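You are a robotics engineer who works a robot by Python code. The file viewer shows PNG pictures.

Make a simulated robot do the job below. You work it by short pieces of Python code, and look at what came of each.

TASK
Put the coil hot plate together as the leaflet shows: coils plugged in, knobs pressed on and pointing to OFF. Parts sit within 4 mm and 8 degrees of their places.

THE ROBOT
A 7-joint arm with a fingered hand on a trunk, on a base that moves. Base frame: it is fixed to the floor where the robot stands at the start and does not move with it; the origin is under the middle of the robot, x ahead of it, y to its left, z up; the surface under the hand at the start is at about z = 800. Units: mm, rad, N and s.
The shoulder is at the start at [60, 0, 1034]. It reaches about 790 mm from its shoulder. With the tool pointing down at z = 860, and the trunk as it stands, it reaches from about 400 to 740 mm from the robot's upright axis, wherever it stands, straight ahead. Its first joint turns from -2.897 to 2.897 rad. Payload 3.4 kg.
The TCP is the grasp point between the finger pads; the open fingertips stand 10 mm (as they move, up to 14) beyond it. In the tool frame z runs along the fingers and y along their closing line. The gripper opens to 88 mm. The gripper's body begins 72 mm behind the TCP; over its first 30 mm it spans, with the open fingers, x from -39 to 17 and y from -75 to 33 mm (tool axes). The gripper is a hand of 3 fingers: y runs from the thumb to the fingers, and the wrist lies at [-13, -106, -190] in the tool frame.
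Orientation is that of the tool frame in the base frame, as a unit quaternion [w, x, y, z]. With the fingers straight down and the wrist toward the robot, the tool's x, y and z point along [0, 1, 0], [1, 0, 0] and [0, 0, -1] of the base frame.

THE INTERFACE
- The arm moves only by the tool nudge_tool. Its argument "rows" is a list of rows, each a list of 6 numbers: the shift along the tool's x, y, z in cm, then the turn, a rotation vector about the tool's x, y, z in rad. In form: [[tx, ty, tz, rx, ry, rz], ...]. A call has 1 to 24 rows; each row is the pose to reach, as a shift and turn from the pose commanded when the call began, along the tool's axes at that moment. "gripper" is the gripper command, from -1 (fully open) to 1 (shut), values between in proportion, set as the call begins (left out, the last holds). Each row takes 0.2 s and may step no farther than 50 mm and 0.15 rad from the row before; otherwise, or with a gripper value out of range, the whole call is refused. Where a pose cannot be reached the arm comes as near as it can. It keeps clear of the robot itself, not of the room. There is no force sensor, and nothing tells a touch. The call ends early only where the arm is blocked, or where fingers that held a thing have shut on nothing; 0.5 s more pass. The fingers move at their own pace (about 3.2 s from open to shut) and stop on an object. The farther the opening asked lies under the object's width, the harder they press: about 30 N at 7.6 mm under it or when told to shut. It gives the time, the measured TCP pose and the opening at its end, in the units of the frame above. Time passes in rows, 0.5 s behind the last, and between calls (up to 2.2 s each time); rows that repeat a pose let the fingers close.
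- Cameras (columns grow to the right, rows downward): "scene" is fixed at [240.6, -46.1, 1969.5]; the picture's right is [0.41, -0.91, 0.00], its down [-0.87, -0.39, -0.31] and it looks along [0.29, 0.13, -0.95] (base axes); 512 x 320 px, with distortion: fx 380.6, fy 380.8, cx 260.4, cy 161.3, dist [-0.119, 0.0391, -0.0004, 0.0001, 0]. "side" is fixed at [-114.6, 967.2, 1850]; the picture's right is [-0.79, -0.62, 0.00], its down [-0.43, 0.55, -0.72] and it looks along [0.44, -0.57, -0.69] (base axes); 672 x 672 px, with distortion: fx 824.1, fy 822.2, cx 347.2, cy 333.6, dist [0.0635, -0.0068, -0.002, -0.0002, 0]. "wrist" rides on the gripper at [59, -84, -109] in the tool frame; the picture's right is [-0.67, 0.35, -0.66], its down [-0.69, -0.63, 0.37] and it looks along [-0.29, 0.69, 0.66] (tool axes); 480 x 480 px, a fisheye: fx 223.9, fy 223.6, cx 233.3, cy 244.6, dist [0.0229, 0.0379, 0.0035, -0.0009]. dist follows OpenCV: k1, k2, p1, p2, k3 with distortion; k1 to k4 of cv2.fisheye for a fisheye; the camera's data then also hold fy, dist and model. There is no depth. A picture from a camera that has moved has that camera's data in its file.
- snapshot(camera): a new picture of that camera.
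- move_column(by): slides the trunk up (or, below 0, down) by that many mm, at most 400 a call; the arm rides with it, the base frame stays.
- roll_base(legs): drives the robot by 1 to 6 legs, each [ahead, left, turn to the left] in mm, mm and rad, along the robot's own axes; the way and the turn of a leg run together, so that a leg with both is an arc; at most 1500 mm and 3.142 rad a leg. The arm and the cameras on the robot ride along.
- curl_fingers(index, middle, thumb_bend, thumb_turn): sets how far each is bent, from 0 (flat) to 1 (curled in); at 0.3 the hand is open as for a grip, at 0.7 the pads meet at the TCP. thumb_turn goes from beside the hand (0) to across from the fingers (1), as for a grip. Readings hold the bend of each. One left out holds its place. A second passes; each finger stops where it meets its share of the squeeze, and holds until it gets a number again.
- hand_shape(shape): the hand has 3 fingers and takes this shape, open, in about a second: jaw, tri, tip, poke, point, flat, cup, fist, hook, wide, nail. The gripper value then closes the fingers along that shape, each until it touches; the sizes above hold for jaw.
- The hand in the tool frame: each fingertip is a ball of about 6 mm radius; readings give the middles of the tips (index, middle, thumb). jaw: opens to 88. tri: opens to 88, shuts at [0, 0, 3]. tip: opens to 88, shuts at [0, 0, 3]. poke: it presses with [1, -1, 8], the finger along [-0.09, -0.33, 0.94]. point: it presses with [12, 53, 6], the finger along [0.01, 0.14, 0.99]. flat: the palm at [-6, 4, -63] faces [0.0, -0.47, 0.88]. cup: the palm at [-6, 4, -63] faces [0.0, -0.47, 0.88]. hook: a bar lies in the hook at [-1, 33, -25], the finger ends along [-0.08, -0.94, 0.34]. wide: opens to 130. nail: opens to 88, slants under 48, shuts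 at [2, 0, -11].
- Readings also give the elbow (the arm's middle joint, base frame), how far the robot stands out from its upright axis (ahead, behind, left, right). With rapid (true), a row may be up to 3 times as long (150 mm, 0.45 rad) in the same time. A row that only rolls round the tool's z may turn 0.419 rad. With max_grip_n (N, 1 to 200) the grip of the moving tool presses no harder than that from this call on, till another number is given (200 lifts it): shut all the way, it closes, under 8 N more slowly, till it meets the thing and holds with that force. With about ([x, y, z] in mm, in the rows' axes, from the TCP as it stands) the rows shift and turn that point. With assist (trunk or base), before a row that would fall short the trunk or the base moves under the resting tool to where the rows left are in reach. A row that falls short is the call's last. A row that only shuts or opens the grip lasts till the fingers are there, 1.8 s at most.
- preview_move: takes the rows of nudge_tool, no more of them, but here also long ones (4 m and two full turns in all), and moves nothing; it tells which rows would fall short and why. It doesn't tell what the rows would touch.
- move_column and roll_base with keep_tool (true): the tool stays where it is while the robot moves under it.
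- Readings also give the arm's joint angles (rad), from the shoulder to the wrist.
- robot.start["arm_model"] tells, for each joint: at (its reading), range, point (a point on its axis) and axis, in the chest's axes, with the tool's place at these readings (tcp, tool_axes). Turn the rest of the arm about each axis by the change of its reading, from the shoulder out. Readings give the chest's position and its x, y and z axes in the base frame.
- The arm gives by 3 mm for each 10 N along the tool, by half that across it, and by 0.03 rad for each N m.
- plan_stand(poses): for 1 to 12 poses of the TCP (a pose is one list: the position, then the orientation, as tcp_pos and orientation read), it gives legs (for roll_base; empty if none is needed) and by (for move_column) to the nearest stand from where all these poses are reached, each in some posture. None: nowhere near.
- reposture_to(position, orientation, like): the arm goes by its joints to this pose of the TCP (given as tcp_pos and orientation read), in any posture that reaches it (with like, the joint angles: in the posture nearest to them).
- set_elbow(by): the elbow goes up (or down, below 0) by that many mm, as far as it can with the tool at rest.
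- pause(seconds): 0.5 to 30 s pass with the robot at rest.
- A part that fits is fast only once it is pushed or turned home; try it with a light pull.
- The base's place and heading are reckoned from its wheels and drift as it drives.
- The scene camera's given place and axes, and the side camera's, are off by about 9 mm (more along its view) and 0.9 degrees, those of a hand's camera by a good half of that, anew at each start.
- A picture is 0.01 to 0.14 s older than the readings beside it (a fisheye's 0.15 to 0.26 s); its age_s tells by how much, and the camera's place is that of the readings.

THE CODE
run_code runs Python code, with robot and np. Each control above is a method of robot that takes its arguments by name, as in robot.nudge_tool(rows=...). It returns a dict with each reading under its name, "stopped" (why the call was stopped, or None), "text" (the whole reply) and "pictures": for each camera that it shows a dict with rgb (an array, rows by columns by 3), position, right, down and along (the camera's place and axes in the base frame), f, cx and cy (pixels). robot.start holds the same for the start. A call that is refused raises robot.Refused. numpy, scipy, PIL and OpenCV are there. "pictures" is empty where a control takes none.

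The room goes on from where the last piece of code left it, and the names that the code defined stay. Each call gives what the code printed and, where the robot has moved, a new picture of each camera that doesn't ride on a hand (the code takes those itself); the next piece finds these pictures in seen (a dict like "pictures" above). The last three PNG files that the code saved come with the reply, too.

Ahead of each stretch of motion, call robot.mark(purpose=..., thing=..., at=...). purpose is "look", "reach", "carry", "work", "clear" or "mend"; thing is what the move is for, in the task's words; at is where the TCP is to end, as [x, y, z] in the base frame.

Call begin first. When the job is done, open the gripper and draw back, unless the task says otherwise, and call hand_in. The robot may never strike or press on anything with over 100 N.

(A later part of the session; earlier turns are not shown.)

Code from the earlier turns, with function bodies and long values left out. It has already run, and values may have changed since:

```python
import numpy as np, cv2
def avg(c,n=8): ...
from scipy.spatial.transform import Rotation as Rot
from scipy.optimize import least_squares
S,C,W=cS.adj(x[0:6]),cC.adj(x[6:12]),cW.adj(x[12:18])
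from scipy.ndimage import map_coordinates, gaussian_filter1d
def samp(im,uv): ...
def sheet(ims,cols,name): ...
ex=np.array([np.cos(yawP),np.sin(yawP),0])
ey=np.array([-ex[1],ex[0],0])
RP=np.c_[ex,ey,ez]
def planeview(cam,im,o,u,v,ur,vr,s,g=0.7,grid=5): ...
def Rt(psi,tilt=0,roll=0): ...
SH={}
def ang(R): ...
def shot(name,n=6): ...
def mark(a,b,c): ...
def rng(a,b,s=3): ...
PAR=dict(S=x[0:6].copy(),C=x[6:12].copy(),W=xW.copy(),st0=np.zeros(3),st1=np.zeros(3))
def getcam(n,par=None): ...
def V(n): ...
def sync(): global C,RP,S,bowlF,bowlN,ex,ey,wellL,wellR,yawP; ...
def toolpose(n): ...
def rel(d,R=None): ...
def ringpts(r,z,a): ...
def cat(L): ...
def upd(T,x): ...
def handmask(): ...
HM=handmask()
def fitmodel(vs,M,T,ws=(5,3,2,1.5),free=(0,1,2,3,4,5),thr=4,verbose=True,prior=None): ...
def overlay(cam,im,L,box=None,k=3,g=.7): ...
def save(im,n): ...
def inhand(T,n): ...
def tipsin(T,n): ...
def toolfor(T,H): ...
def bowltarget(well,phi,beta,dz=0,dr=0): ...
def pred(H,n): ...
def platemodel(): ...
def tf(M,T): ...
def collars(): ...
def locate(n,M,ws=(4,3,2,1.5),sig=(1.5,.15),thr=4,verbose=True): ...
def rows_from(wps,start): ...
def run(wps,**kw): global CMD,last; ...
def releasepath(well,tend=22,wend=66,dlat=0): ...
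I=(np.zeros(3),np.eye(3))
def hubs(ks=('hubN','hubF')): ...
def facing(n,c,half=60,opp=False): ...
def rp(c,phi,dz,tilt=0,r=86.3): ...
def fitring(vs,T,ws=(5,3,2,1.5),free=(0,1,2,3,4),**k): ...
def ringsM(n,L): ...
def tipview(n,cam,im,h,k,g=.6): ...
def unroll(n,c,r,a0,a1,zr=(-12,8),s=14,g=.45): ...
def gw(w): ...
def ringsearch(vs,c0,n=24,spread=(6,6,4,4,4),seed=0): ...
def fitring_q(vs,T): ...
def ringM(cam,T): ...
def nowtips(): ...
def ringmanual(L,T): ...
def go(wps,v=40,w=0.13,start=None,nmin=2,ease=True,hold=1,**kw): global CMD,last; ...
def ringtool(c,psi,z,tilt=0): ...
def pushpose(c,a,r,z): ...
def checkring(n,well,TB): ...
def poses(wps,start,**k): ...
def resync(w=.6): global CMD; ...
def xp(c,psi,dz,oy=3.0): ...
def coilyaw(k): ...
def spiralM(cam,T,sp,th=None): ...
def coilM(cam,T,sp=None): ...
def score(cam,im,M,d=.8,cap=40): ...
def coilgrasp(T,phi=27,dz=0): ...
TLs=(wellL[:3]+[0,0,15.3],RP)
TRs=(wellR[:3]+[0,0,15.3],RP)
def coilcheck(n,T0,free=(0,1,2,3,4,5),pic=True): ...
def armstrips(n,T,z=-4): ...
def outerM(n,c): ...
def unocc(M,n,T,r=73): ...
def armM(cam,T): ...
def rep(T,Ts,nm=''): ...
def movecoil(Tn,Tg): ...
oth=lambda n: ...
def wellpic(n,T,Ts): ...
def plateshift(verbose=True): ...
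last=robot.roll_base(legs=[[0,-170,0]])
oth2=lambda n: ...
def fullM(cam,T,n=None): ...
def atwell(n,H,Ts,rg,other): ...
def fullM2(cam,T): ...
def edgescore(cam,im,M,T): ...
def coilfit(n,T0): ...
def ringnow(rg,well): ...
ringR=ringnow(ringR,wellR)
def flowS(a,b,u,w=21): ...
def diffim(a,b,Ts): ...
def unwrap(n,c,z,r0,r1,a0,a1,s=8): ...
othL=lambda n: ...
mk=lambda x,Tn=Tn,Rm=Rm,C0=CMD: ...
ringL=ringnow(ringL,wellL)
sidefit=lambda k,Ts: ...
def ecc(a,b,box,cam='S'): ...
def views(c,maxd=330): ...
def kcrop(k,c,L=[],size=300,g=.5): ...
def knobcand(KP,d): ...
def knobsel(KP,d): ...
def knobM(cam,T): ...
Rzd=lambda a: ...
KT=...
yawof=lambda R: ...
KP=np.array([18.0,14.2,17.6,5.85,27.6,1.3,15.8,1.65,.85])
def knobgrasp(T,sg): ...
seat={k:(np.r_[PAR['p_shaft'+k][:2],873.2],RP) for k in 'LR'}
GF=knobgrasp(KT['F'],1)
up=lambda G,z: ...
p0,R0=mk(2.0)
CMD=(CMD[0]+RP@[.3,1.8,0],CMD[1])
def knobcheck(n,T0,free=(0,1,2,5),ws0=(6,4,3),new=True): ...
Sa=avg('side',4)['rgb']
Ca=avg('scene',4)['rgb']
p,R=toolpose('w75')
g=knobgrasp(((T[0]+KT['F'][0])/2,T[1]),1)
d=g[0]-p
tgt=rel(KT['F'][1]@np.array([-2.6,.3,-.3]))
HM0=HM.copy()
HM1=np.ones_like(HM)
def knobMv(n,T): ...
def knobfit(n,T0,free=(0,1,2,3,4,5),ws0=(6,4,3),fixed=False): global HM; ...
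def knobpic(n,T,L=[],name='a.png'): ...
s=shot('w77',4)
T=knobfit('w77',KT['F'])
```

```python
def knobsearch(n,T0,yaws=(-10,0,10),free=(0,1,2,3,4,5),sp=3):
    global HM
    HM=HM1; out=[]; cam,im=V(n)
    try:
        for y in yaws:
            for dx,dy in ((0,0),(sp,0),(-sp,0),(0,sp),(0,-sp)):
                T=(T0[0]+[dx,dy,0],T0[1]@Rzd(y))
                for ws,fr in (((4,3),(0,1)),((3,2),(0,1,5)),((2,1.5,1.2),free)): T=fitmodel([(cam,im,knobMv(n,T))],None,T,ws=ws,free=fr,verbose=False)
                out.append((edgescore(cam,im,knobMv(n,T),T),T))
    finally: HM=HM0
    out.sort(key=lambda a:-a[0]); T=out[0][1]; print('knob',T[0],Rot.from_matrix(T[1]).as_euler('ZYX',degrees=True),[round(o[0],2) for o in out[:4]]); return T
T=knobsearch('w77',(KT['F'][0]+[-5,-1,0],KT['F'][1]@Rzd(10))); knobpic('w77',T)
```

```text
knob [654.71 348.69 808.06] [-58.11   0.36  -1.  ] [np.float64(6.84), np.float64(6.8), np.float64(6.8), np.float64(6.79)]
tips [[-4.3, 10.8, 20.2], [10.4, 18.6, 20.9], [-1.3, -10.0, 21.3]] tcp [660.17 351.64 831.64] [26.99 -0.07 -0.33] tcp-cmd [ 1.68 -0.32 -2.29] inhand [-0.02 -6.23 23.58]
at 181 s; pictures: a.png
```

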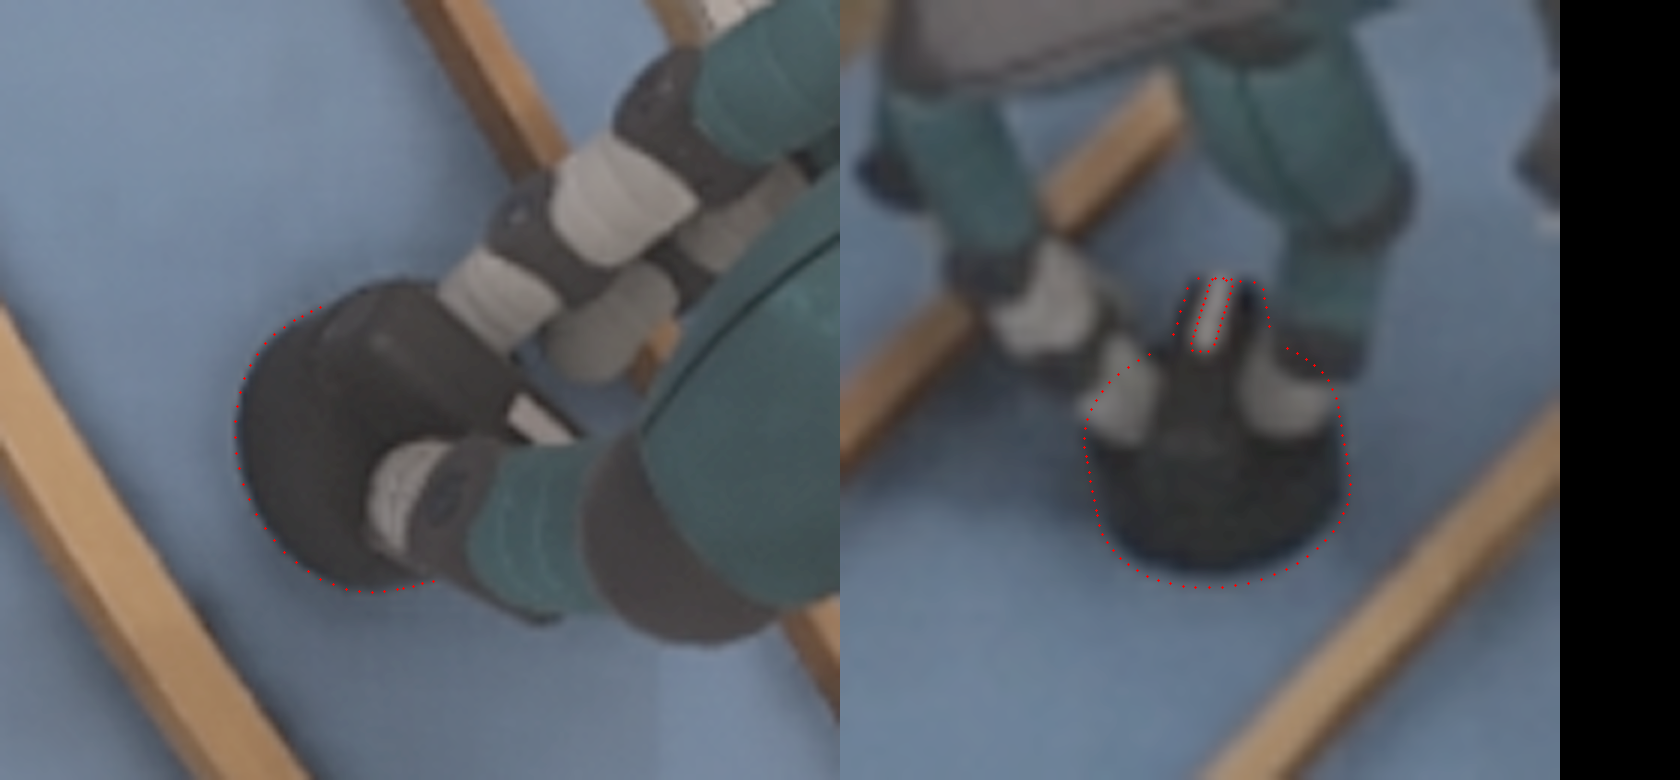

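```python
def knobMv(n,T):
    cam=getcam(n); M=knobM(cam,T); p,R=toolpose(n); t=cam.proj(p+np.array(SH[n]['r']['fingertips'])@R.T); u=cam.proj(M[0]@T[1].T+T[0]); ok=np.ones(len(u),bool)
    def sd(a,b): v=b-a; k=np.clip((u-a)@v/(v@v),0,1); return np.linalg.norm(u-a-k[:,None]*v,axis=1)
    ok&=sd(t[2],t[2]+[8,1])>11; ok&=sd(t[2]+[10,5],t[2]+[45,6])>15
    for i in (0,1): ok&=(sd(t[i],t[i]+[25,-18])>11.5)|(M[0][:,2]>26.5)
    return M[0][ok],M[1][ok]
T=knobsearch('w77',T,yaws=(-4,0,4),sp=1.5); HK=inhand(T,'w77')
mark('carry','knob',toolfor(seat['R'],HK)[0]+[0,0,14])
go([rel([0,0,26])],v=9,hold=1)
s=shot('w78',4); T=knobsearch('w78',pred(HK,'w78'),yaws=(-8,0,8),sp=2); knobpic('w78',T)
```

```text
knob [655.21 348.66 807.47] [-61.29   0.16   0.08] [np.float64(7.14), np.float64(7.14), np.float64(7.14), np.float64(7.14)]
t 182.7 tcp [659.9 346.8 856.7] ang [26.91 -0.02 -0.26] w 10.1 stop None
  q [-0.27  1.08  0.65  1.03 -1.1   0.68  0.81] tips [[3.6, 5.2, 2.6], [-9.6, 10.0, 2.3], [-1.1, -12.9, 1.8]] bend [0.7  0.68 0.62 1.  ] chest [ 112.5  -70.  1032.9]
knob [656.68 347.9  835.96] [-55.01  -3.31  -0.08] [np.float64(7.45), np.float64(7.45), np.float64(7.44), np.float64(7.39)]
tips [[-2.8, 10.4, 19.2], [11.0, 13.3, 18.8], [-0.6, -8.2, 19.9]] tcp [660.02 351.49 857.6 ] [27.04  0.01 -0.31] tcp-cmd [ 1.53 -0.47 -2.34] inhand [-1.56 -4.6  21.65]
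at 183 s; pictures: scene, side, a.png
```

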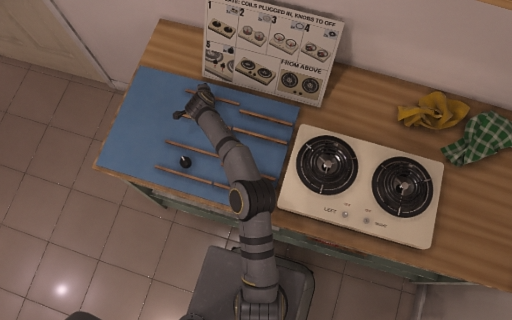

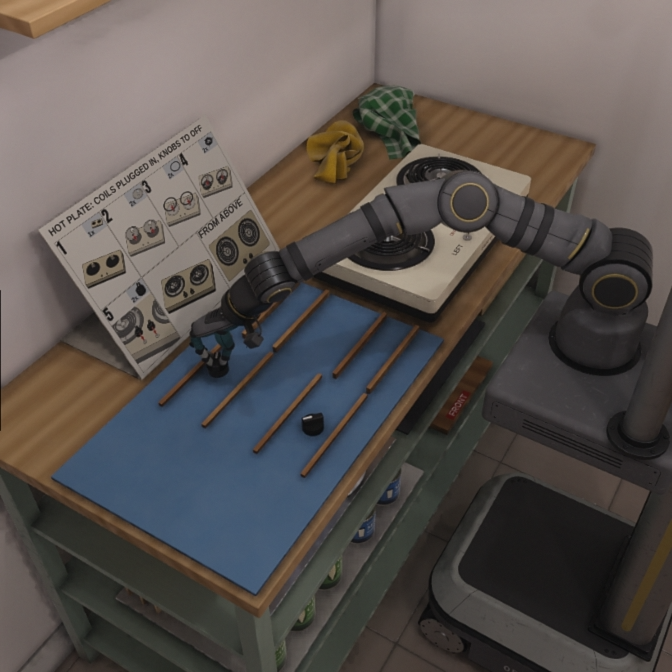

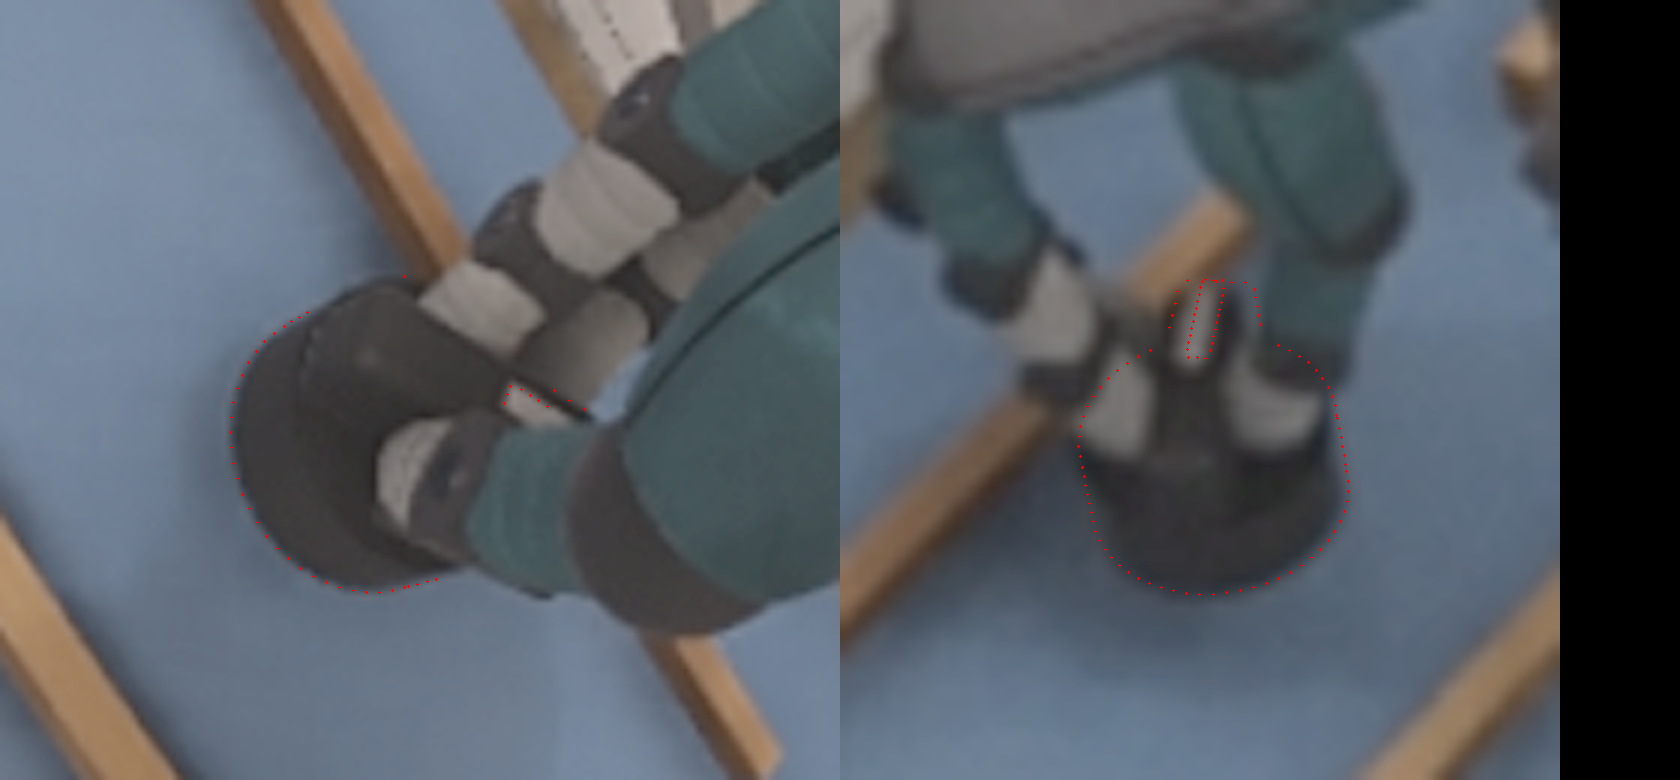

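```python
SH['w78']['S']=avg('side',6)['rgb']
HK=inhand((T[0]+[0,0,-1.5],Rzd(-54.5)),'w78'); resync(.5)
P3=toolfor((seat['R'][0]+[0,0,39],RP),HK); print(P3[0],ang(P3[1]))
wps=[(CMD[0]+[-8,-20,40],Rt(30)),(np.array([600,170,942.]),Rt(48)),(np.array([525,-130,948.]),Rt(80)),P3]
print(robot.preview_move(rows=rows_from(wps,CMD))['text'].split('\n')[0])
mark('carry','knob',P3[0]-[0,0,25])
go(wps,v=40,hold=3)
def shotf(n):
    s=shot(n,4)
    for k,c in (('S','side'),('C','scene')): s[k]=np.mean([robot.snapshot(camera=c)['pictures'][c]['rgb'] for i in range(6)],0).round().astype(np.uint8)
    return s
s=shotf('w79'); T=knobsearch('w79',pred(HK,'w79'),yaws=(-5,0,5),sp=2); knobpic('w79',T,[(collars(),I)])
save(overlay(*V('w79'),[(collars(),I),(outerM('w79',ringL),I),(outerM('w79',ringR),I)],None,2,.9),'b.png')
```

```text
0.6632364602549483
[ 505.97 -241.1   935.34] [88.78  0.01 -0.31]
every row is in reach
t 187.7 tcp [ 503.2 -244.1  936.5] ang [88.62  0.    0.11] w 8.8 stop None
  q [ 1.7   1.32  1.63  1.56 -0.68  1.61 -1.52] tips [[3.6, 5.2, 2.6], [-9.9, 8.5, 0.9], [-0.4, -12.9, 2.1]] bend [0.7  0.7  0.63 1.  ] chest [ 110.9  -71.4 1033.4]
knob [ 505.68 -244.08  913.7 ] [ 6.06 -2.67  0.44] [np.float64(10.98), np.float64(10.98), np.float64(10.97), np.float64(10.97)]
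tips [[-3.0, 9.6, 20.9], [10.9, 11.2, 22.0], [-1.3, -8.8, 21.5]] tcp [ 504.24 -240.35  937.11] [88.66 -0.01 -0.09] tcp-cmd [-1.73  0.75  1.77] inhand [-1.49 -3.7  23.41]
at 188 s; pictures: scene, side, a.png, b.png
```

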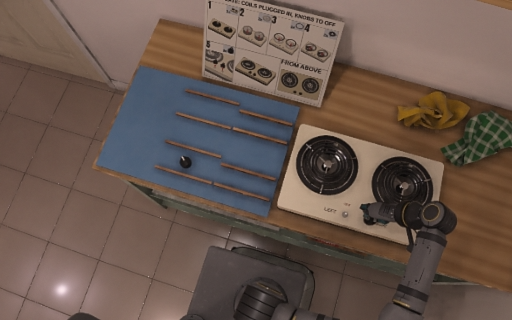

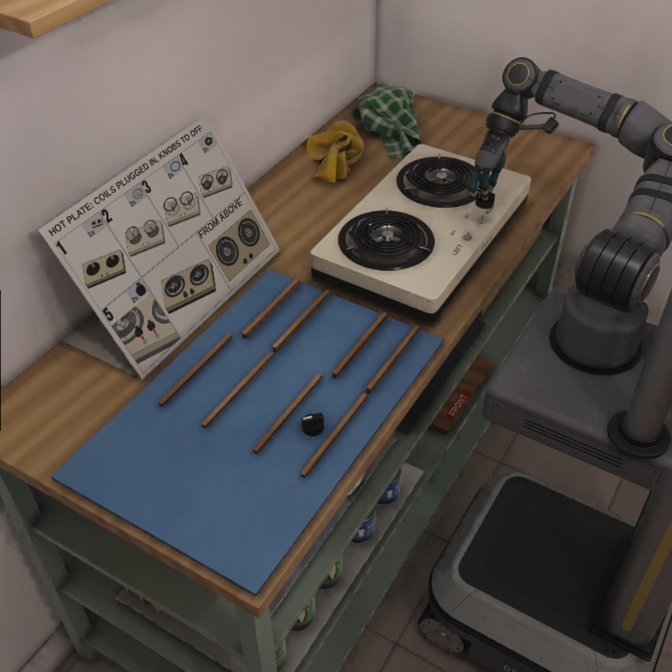

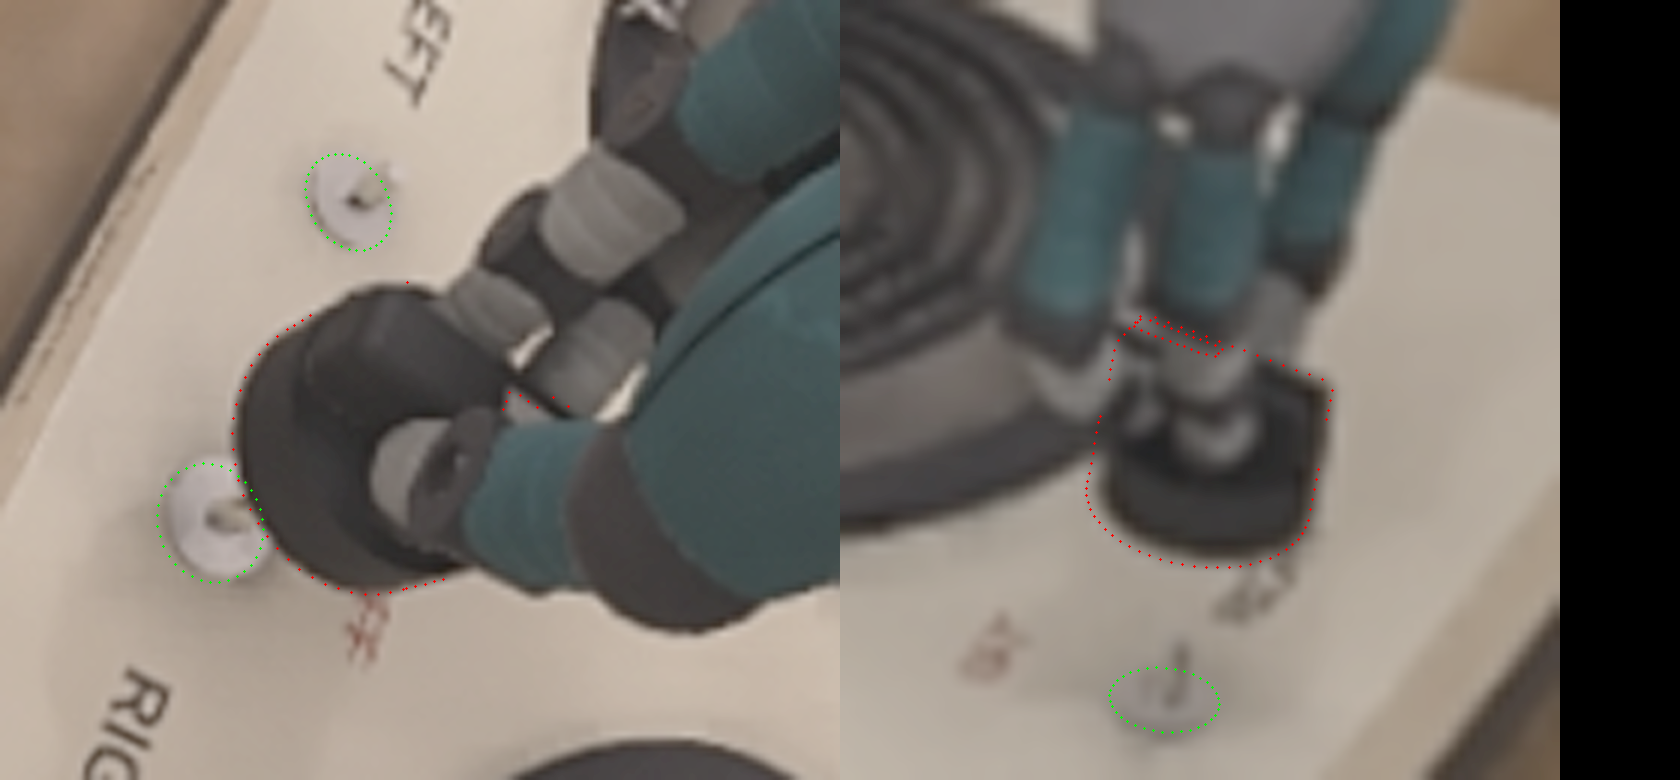

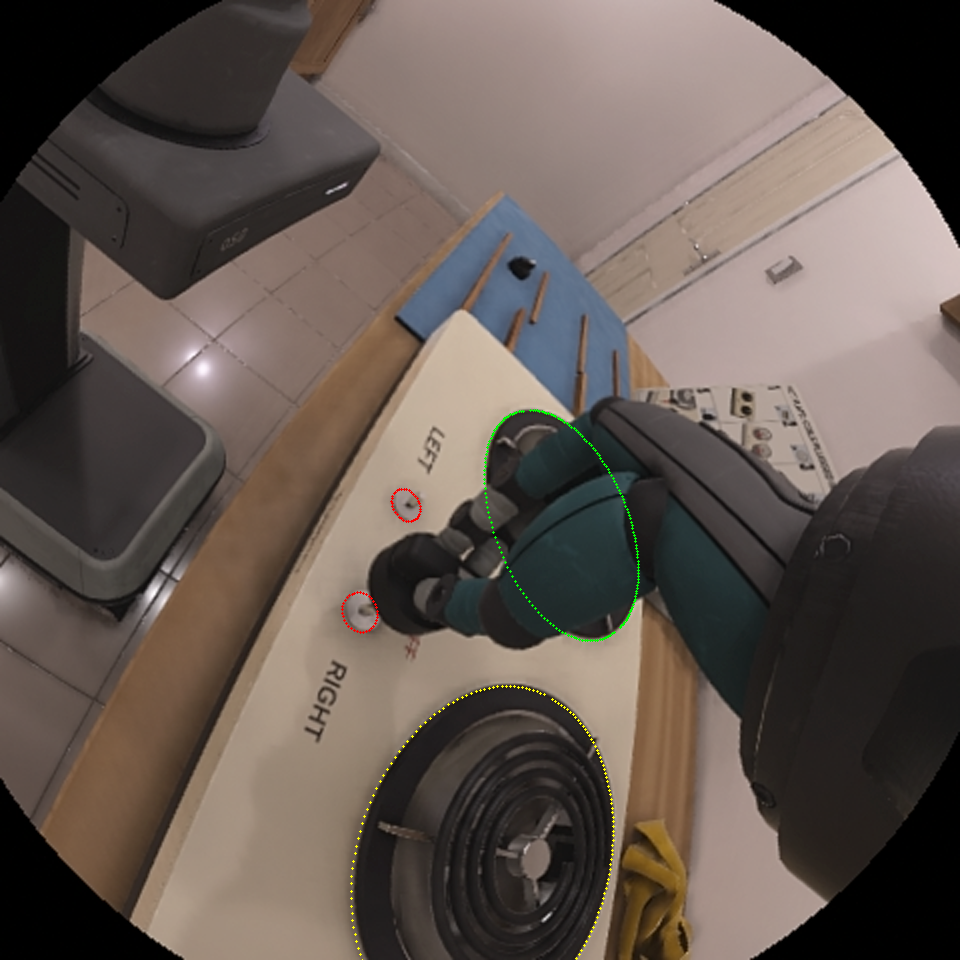

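```python
def edgesof(cam,im,M,T,w,thr=4):
    X=M[0]@T[1].T+T[0]; u=cam.proj(X); t=cam.proj(X+.3*M[1]@T[1].T)-u; t/=np.linalg.norm(t,axis=1)[:,None]; nn=np.c_[t[:,1],-t[:,0]]
    c=cam.proj(T[0]+T[1]@[0,0,13])[0]; nn*=np.sign(((u-c)*nn).sum(1))[:,None]
    s_=np.arange(-w-1,w+1.01,.1); p_=255*(samp(im,u[:,None]+s_[None,:,None]*nn[:,None])/255)**1.3; m=np.linalg.norm(gaussian_filter1d(p_,6,axis=1,order=1)*10,axis=2); m[:,:10]=0;m[:,-10:]=0; j=m.argmax(1); ok=(m.max(1)>thr)&(j>10)&(j<len(s_)-11)
    return M[0][ok],(u+s_[j][:,None]*nn)[ok],nn[ok]
def handocc(n,cam,X):
    p,R=toolpose(n); t=np.array(SH[n]['r']['fingertips']); caps=[]
    for i in (0,1): caps+=[(t[i],t[i]+[0,15,-8],7.5),(t[i]+[0,15,-8],t[i]+[0,30,-28],9),(t[i]+[0,30,-28],np.array([t[i][0]*1.4,15,-70]),11)]
    caps+=[(t[2],t[2]+[0,-10,-17],8.5),(t[2]+[0,-10,-17],np.array([0,-32,-45]),11),(np.array([0,-32,-45]),np.array([0,-25,-90]),17),(np.array([-3,5,-78]),np.array([-8,-50,-130]),26),(np.array([-8,-50,-130]),np.array([-13,-106,-190]),38)]
    Xl=(X-p)@R; o=(cam.pos-p)@R; d=o-Xl; d/=np.linalg.norm(d,axis=1)[:,None]; Q=Xl[:,None]+d[:,None]*np.arange(1,260,2.)[None,:,None]; occ=np.zeros(len(X),bool)
    for a,b,r in caps: v=b-a; k=np.clip((Q-a)@v/(v@v),0,1); occ|=(np.linalg.norm(Q-a-k[...,None]*v,axis=2)<r).any(1)
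    return occ
def knobjoint(n,T,sig=.5,useC=True):
    b=np.array([-.2,-.4,-.3]); of=np.zeros(4)
    for w in (2.5,2,1.5,1.5):
        E=[(getcam(n),)+edgesof(*V(n),knobMv(n,T),T,w)]
        for cam,k in ((S,'S'),(C,'C')):
            M=knobM(cam,T); ok=~handocc(n,cam,M[0]@T[1].T+T[0])&(M[0][:,2]<28)
            E.append((cam,)+edgesof(cam,SH[n][k],(M[0][ok],M[1][ok]),T,w) if ok.sum()>8 and (useC or k=='S') else None)
        def f(y):
            p,R=upd(T,y[:6]); out=[]; o=np.r_[0,0,of+y[9:]].reshape(3,2)
            for i,e in enumerate(E):
                if e is None or len(e[1])==0: continue
                c,X,u,nn=e; out.append((((c.proj(X@R.T+p)+o[i]-u)*nn).sum(1)+(b[i]+y[6+i])*(X[:,2]<28))*[1,.7,.5][i])
            return np.concatenate(out+[(b+y[6:9]-[-.2,-.4,-.3])*[2,1,1],(of+y[9:])*.5/(sig/np.array([2,2,3,3])),y[3:6]*.02])
        so=least_squares(f,np.zeros(13),loss='soft_l1',f_scale=.3); T=upd(T,so.x[:6]); b=b+so.x[6:9]; of=of+so.x[9:]
    sd=np.sqrt(np.diag(np.linalg.inv(so.jac.T@so.jac)))[:6]*.3
    print('joint n',[0 if e is None else len(e[1]) for e in E],'bias',b,'off',of,'sd',sd); return T
def krep(T,k,nm=''): print(nm,'knob',(T[0]-seat[k][0]*[1,1,0]-[0,0,870.65])@RP,'ypr',Rot.from_matrix(RP.T@T[1]).as_euler('ZYX',degrees=True))
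def platefeat(n,T,col='LR'):
    cam=getcam(n); M=cat([tf(ringpts(9,0,rng(0,360,6)),(PAR['p_shaft'+k],np.eye(3))) for k in col]+[unocc(outerM(n,ringL),n,TLs),unocc(outerM(n,ringR),n,TRs)])
    u=cam.proj(M[0]); hull=cv2.convexHull(cam.proj(cat(knobcand(KP,np.array([100,0,100.])))[0]@T[1].T+T[0]).astype(np.float32))
    ok=np.array([cv2.pointPolygonTest(hull,(float(a),float(b)),True)<-4 for a,b in u])&~handocc(n,cam,M[0]); return M[0][ok],M[1][ok]
def locplate(n,H,col='LR'):
    global HM
    HM=HM1
    try: M=platefeat(n,pred(H,n),col); locate(n,M,ws=(4,3,2,1.5),sig=(2,.15),thr=2.5)
    finally: HM=HM0
    return M
ringL=ringnow(ringL,wellL); ringR=ringnow(ringR,wellR)
n='w79'; HK=inhand(T,n); M=locplate(n,HK); T=pred(HK,n); krep(T,'R','mono')
T=knobjoint(n,T); krep(T,'R','joint'); knobpic(n,T,[(M,I)]); HK=inhand(T,n)
for cam,k in ((S,'S'),(C,'C')):
    for kk in 'LR': Tc=fitmodel([(cam,SH['w75'][k])],ringpts(9,-.5,rng(0,360,8)),(PAR['p_shaft'+kk],np.eye(3)),ws=(2,1.5),free=(0,1),thr=2,verbose=False); print(k,kk,(Tc[0]-PAR['p_shaft'+kk])@RP)
HM=HM1
for kk in 'LR': Mc=ringpts(9,0,rng(90,330,5)); Tc=fitmodel([V(n)],Mc,(PAR['p_shaft'+kk],np.eye(3)),ws=(2,1.5),free=(0,1),thr=2,verbose=False); print('wrist',kk,(Tc[0]-PAR['p_shaft'+kk])@RP)
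HM=HM0
save(planeview(*V(n),PAR['p_shaftR'],-ey,ex,(-80,20),(-20,20),14,g=1.5,grid=3),'b.png')
T78=knobjoint('w78',pred(HK,'w78'),sig=1.5); print(inhand(T78,'w78')[0],Rot.from_matrix(HK[1].T@inhand(T78,'w78')[1]).as_euler('ZYX',degrees=True))
```

```text
ring then [1.45 0.36 4.5 ] now [2.32 1.13 4.5 ]
ring then [-1.    0.57  4.4 ] now [0.89 0.26 4.4 ]
loc w79 [-1.18  0.67 -1.38 -0.06  0.01 -0.07] n 274 med 0.18 tcp [ 503.62 -242.22  937.  ] [88.67  0.04 -0.17]
mono knob [-2.47  0.07 42.95] ypr [-1.17 -2.74  0.38]
joint n [45, 47, 31] bias [-0.05 -0.26 -0.04] off [ 0.03  0.05 -0.    0.01] sd [0.14 0.2  0.29 0.63 0.48 1.97]
joint knob [-2.43  0.12 42.43] ypr [-0.88 -1.74 -0.42]
tips [[-3.3, 9.3, 21.5], [10.6, 10.8, 22.8], [-1.7, -9.2, 21.8]] tcp [ 503.62 -242.22  937.  ] [88.67  0.04 -0.17] tcp-cmd [-2.35 -1.12  1.66] inhand [-1.52 -3.65 23.93]
S L [-1.05  1.64  0.  ]
S R [ 0.88 -4.51  0.  ]
C L [-0.91 -0.3   0.  ]
C R [-0.64 -0.48  0.  ]
wrist L [0.7 0.1 0. ]
wrist R [0.93 0.23 0.  ]
joint n [43, 52, 0] bias [-0.2  -0.35 -0.3 ] off [0.04 0.56 0.   0.  ] sd [0.56 0.11 0.98 0.52 1.25 3.34]
[-1.45 -4.77 22.17] [-3.13 -0.38 -1.41]
at 188 s; pictures: a.png, b.png
```

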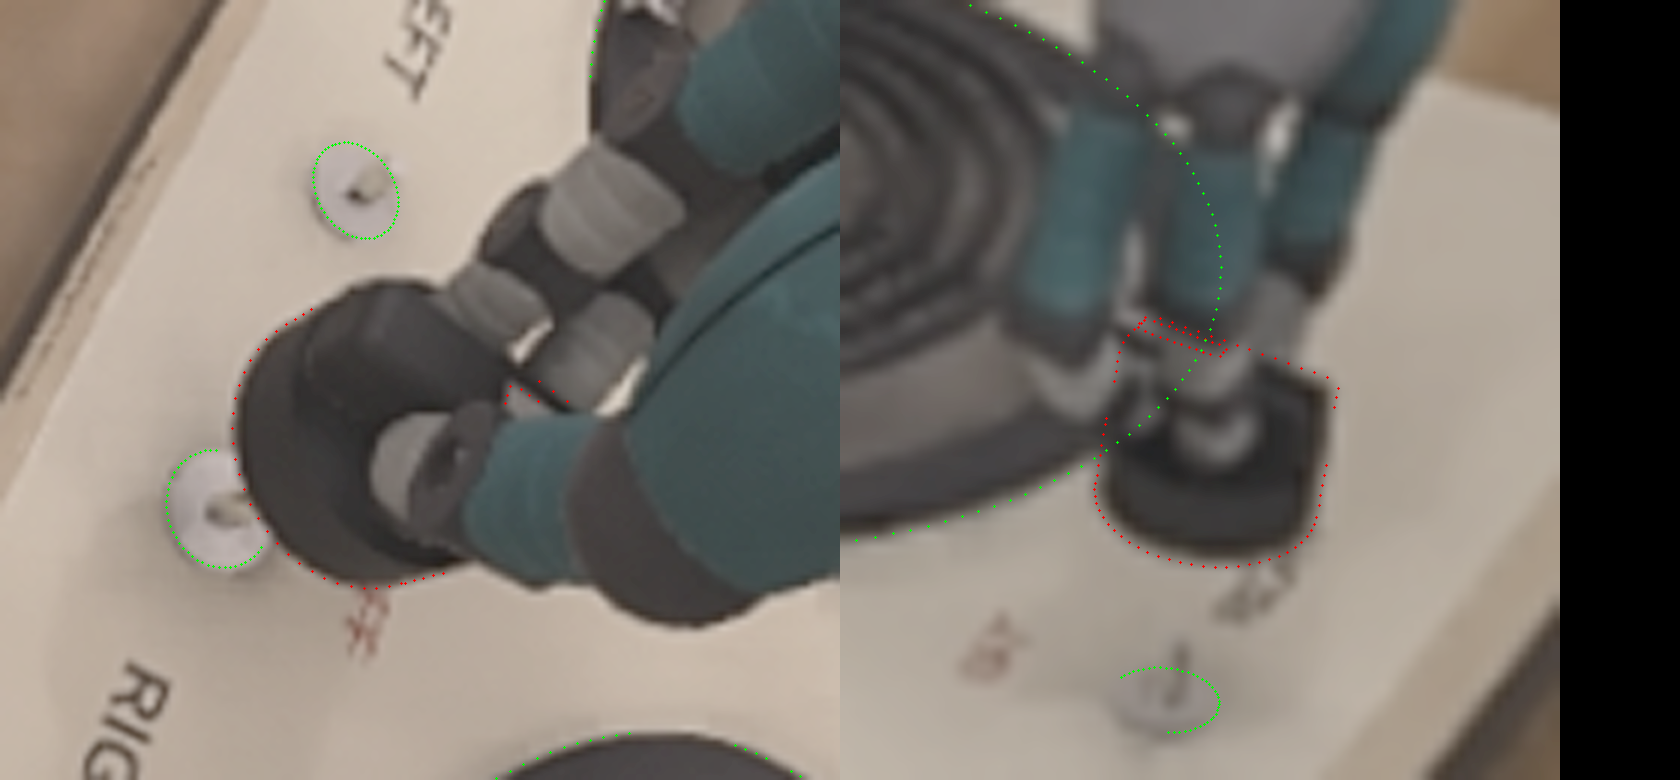

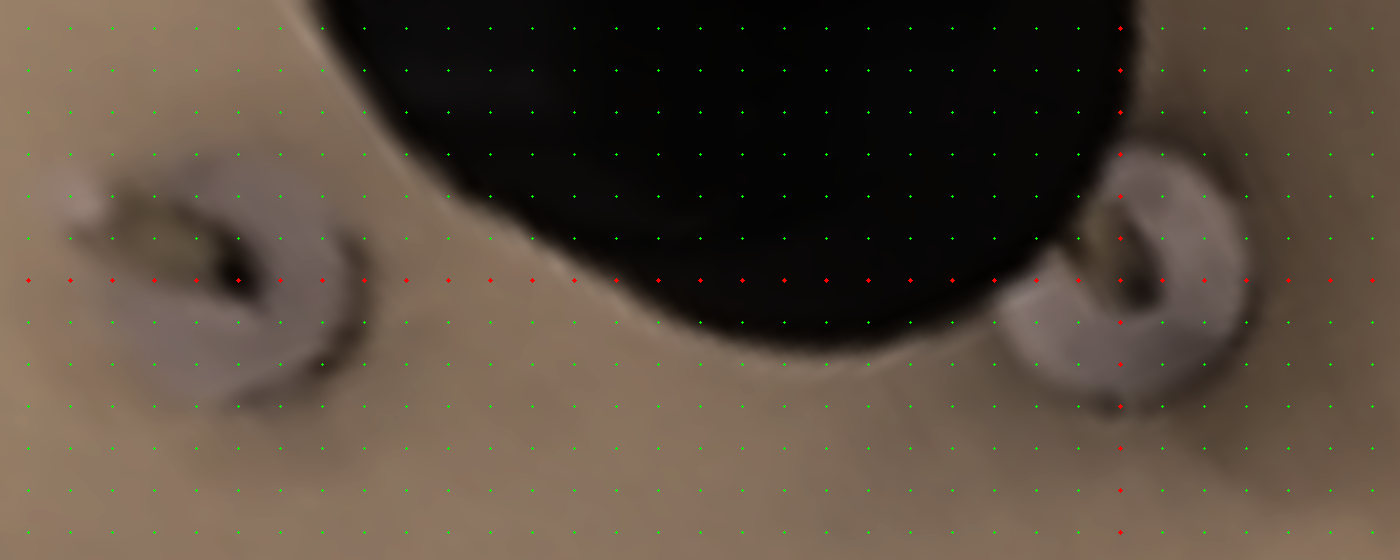

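```python
kz=lambda k,z,dx=0,dy=0:(seat[k][0]*[1,1,0]+[0,0,870.65]+RP@[dx,dy,z],RP)
tgt=movecoil(T,kz('R',18.5,.4,-.1)); print(tgt[0]-CMD[0],ang(tgt[1]))
mark('carry','knob',tgt[0])
go([(tgt[0]+[0,0,11],tgt[1]),tgt],v=9,hold=3)
def atshaft(n,H,k,col='LR'):
    s=shotf(n); T=knobsearch(n,pred(H,n),yaws=(-4,0,4),sp=1.5); H=inhand(T,n); M=locplate(n,H,col); T=pred(H,n); krep(T,k,'mono')
    T=knobjoint(n,T); krep(T,k,'joint'); knobpic(n,T,[(M,I)]); return T,inhand(T,n)
T,HK=atshaft('w80',HK,'R')
```

```text
[  3.45   0.08 -23.95] [89.67 -0.17  1.47]
t 189.3 tcp [ 510.2 -244.2  912.7] ang [89.43  0.01  1.6 ] w 8.9 stop None
  q [ 1.66  1.37  1.59  1.53 -0.72  1.61 -1.53] tips [[3.6, 5.2, 2.6], [-9.9, 8.5, 0.9], [-0.4, -12.9, 2.1]] bend [0.7  0.69 0.64 1.  ] chest [ 110.9  -71.4 1033.6]
knob [ 511.84 -245.27  889.15] [ 9.2  -1.14  0.72] [np.float64(8.38), np.float64(8.38), np.float64(8.34), np.float64(8.34)]
loc w80 [-2.   -0.03 -0.31  0.   -0.04 -0.02] n 190 med 0.12 tcp [ 509.2  -242.62  911.72] [89.5   0.09  1.5 ]
mono knob [ 2.66 -0.81 17.39] ypr [ 1.98 -1.13  0.69]
joint n [46, 46, 32] bias [-0.21 -0.13 -0.06] off [0.03 0.1  0.02 0.02] sd [0.13 0.19 0.31 0.62 0.46 1.91]
joint knob [ 2.37 -1.15 17.56] ypr [ 1.18 -0.89  0.09]
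tips [[-2.7, 9.8, 21.0], [11.2, 10.9, 22.2], [-1.6, -8.7, 21.5]] tcp [ 509.2  -242.62  911.72] [89.5   0.09  1.5 ] tcp-cmd [-0.22 -1.6   0.34] inhand [-1.49 -3.91 23.49]
at 189 s; pictures: scene, side, a.png
```

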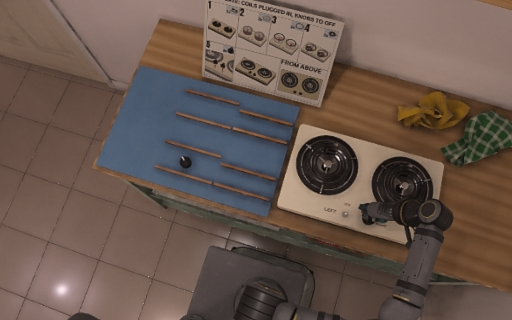

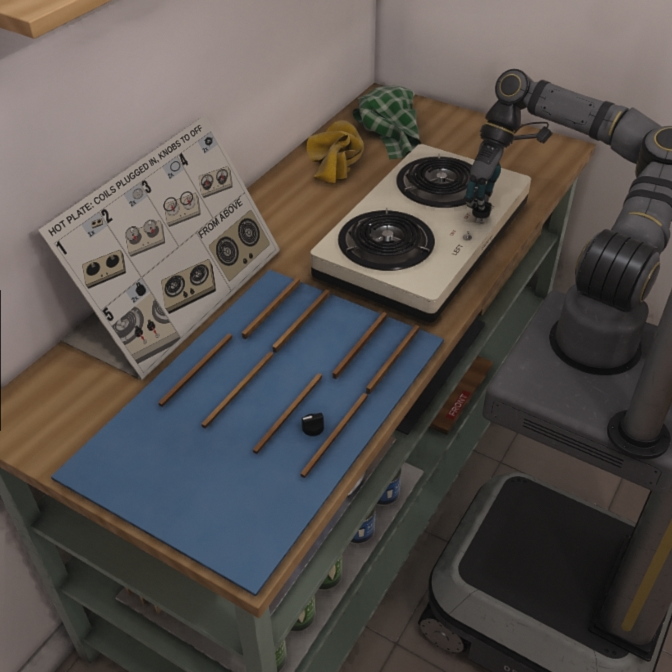

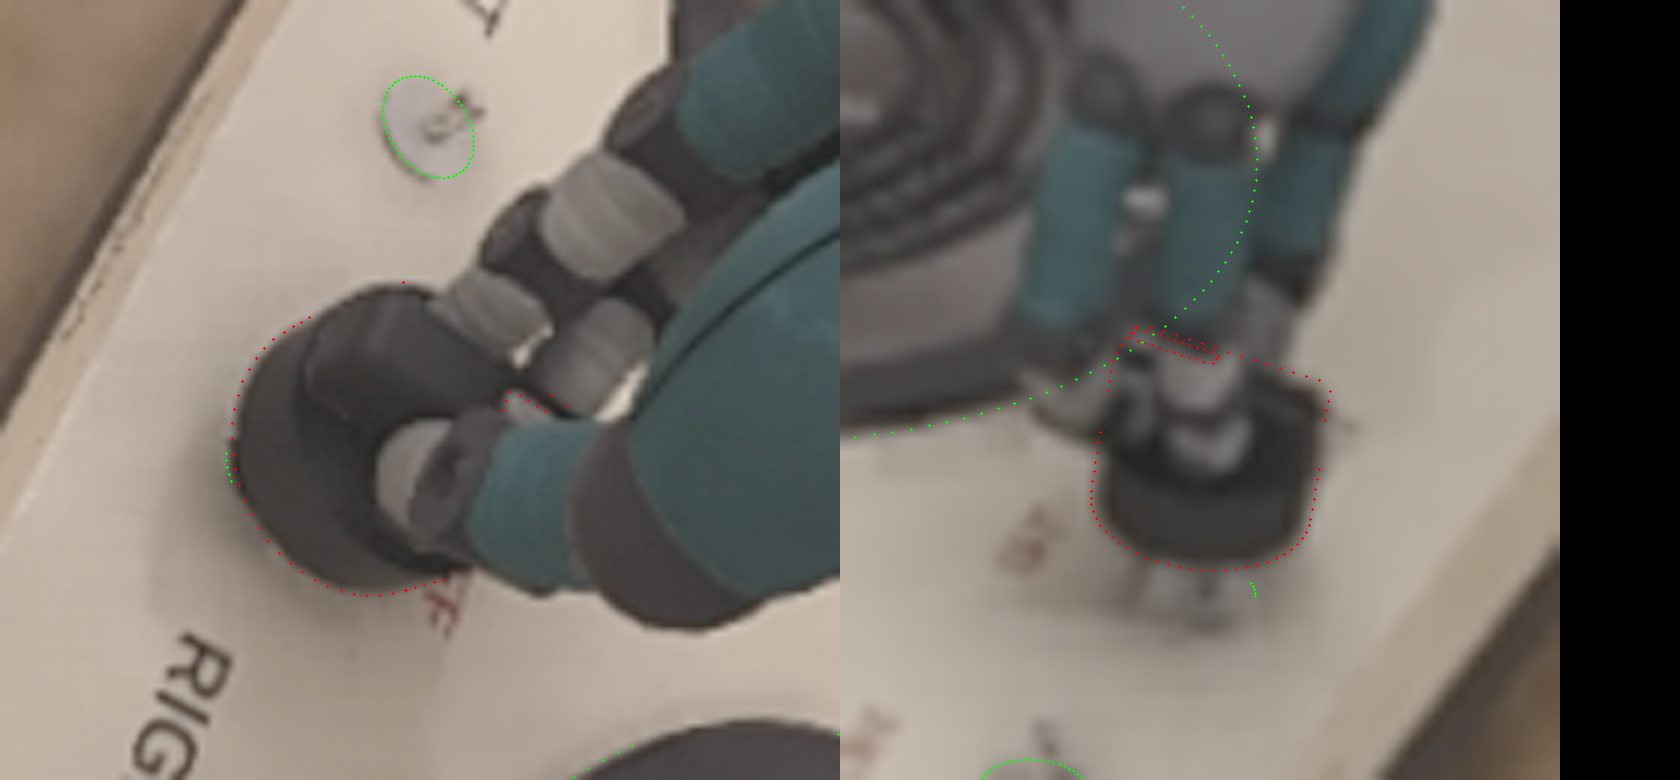

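```python
Tn=(T[0],RP@Rot.from_euler('ZYX',[.8,-.6,.1],degrees=True).as_matrix()); C0=CMD
mk=lambda z,dx=.85,dy=-.3,Tn=Tn,C0=C0:(kz('R',z,dx,dy)[0]+RP@Tn[1].T@(C0[0]-Tn[0]),RP@Tn[1].T@C0[1])
mark('work','knob',mk(2.5)[0])
run([mk(z) for z in (17.3,16.5,14.5,12,9.5,8,8)])
T,HK=atshaft('w81',HK,'R','L')
```

```text
t 190.9 tcp [ 508.1 -243.   903.3] ang [88.97  0.25  1.95] w 8.9 stop None
  q [ 1.66  1.37  1.57  1.55 -0.73  1.58 -1.52] tips [[3.6, 5.2, 2.6], [-9.9, 8.5, 0.9], [0.1, -14.1, 1.5]] bend [0.7  0.69 0.64 1.  ] chest [ 110.8  -71.6 1033.6]
knob [ 509.42 -243.24  880.25] [ 7.95 -1.23 -0.94] [np.float64(7.85), np.float64(7.85), np.float64(7.85), np.float64(7.85)]
loc w81 [-1.13  0.13 -1.73 -0.04 -0.04 -0.06] n 176 med 0.12 tcp [ 506.85 -240.98  904.68] [89.02  0.35  1.93]
mono knob [0.79 0.58 9.93] ypr [ 0.74 -1.25 -1.02]
joint n [46, 46, 31] bias [-0.15 -0.09 -0.04] off [0.19 0.35 0.04 0.04] sd [0.18 0.25 0.51 0.75 0.49 1.73]
joint knob [0.67 0.39 9.64] ypr [ 1.31 -0.52 -1.94]
tips [[-3.2, 9.4, 22.2], [10.7, 10.4, 23.4], [-2.9, -10.2, 22.7]] tcp [ 506.85 -240.98  904.68] [89.02  0.35  1.93] tcp-cmd [-1.27 -0.69  2.86] inhand [-2.2  -4.11 24.35]
at 191 s; pictures: scene, side, a.png
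```

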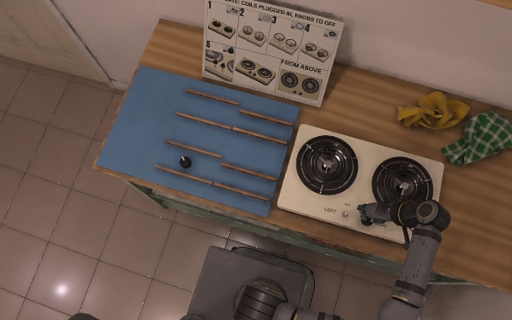

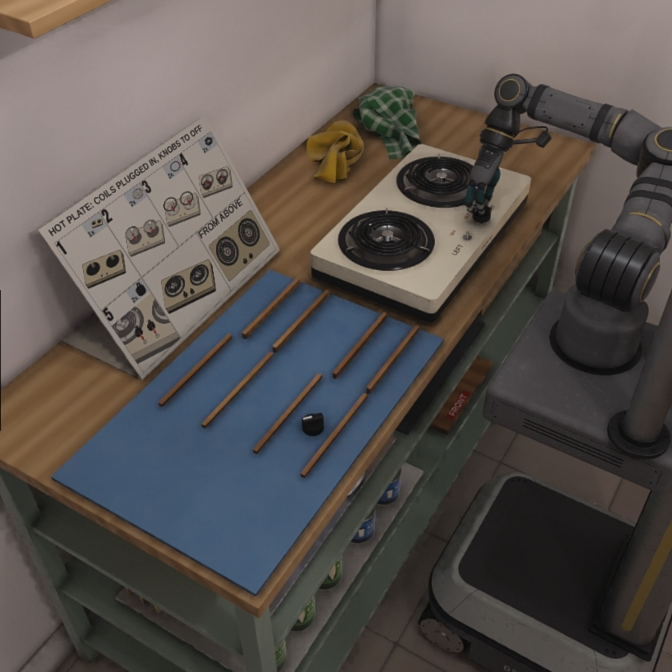

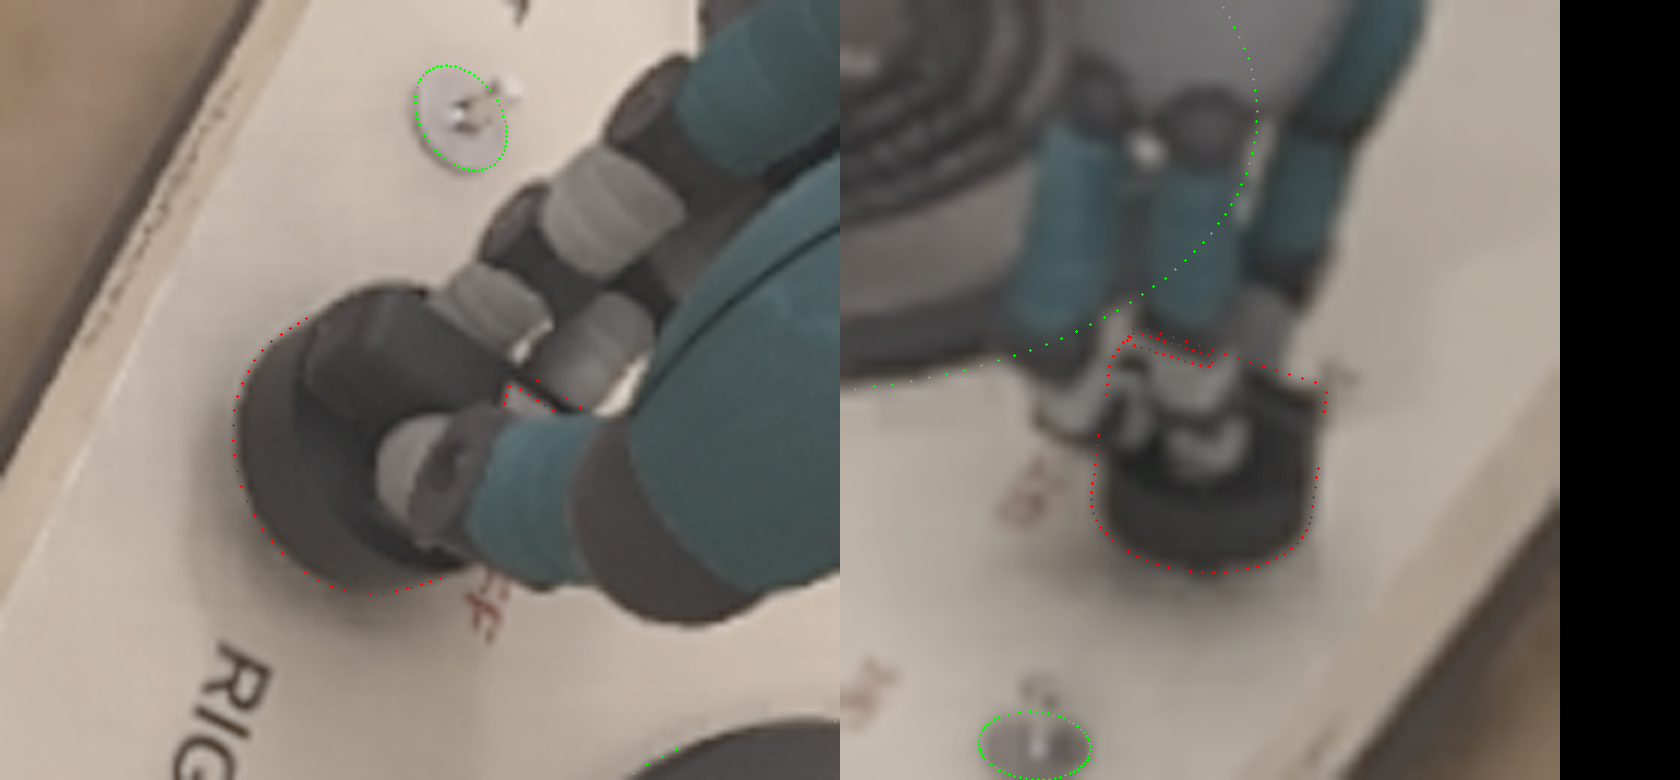

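```python
mark('work','knob',mk(0)[0])
run([mk(z,.7,-.6) for z in (5.5,3,.5,-2,-4,-5.5,-5.5,-5.5)])
HK=(HK[0]-[0,0,2],HK[1])
T,HK=atshaft('w82',HK,'R','L')
```

```text
t 192.8 tcp [ 507.3 -243.8  895.1] ang [88.97  0.25  1.83] w 10.5 stop None
  q [ 1.66  1.38  1.55  1.55 -0.74  1.57 -1.54] tips [[4.9, 5.5, 2.5], [-9.6, 7.5, 1.5], [0.1, -14.1, 1.5]] bend [0.7  0.7  0.62 1.  ] chest [ 112.1  -71.9 1033.4]
knob [ 507.45 -243.9   872.73] [ 7.66  1.21 -0.8 ] [np.float64(7.86), np.float64(7.86), np.float64(7.85), np.float64(7.77)]
loc w82 [-1.06  1.86  0.82 -0.11 -0.01 -0.1 ] n 170 med 0.13 tcp [ 507.57 -241.54  895.46] [88.92  0.46  1.74]
mono knob [0.91 0.44 0.08] ypr [ 0.41  1.13 -0.92]
joint n [43, 46, 31] bias [-0.31 -0.12 -0.09] off [0.05 0.04 0.02 0.01] sd [0.15 0.19 0.31 0.59 0.54 1.7 ]
joint knob [ 0.29 -0.2   1.63] ypr [2.93 0.33 0.49]
tips [[-3.4, 10.9, 20.7], [11.2, 10.0, 21.3], [-2.5, -9.3, 21.9]] tcp [ 507.57 -241.54  895.46] [88.92  0.46  1.74] tcp-cmd [-0.44 -0.93  7.14] inhand [-1.08 -4.17 23.2 ]
at 193 s; pictures: scene, side, a.png
```

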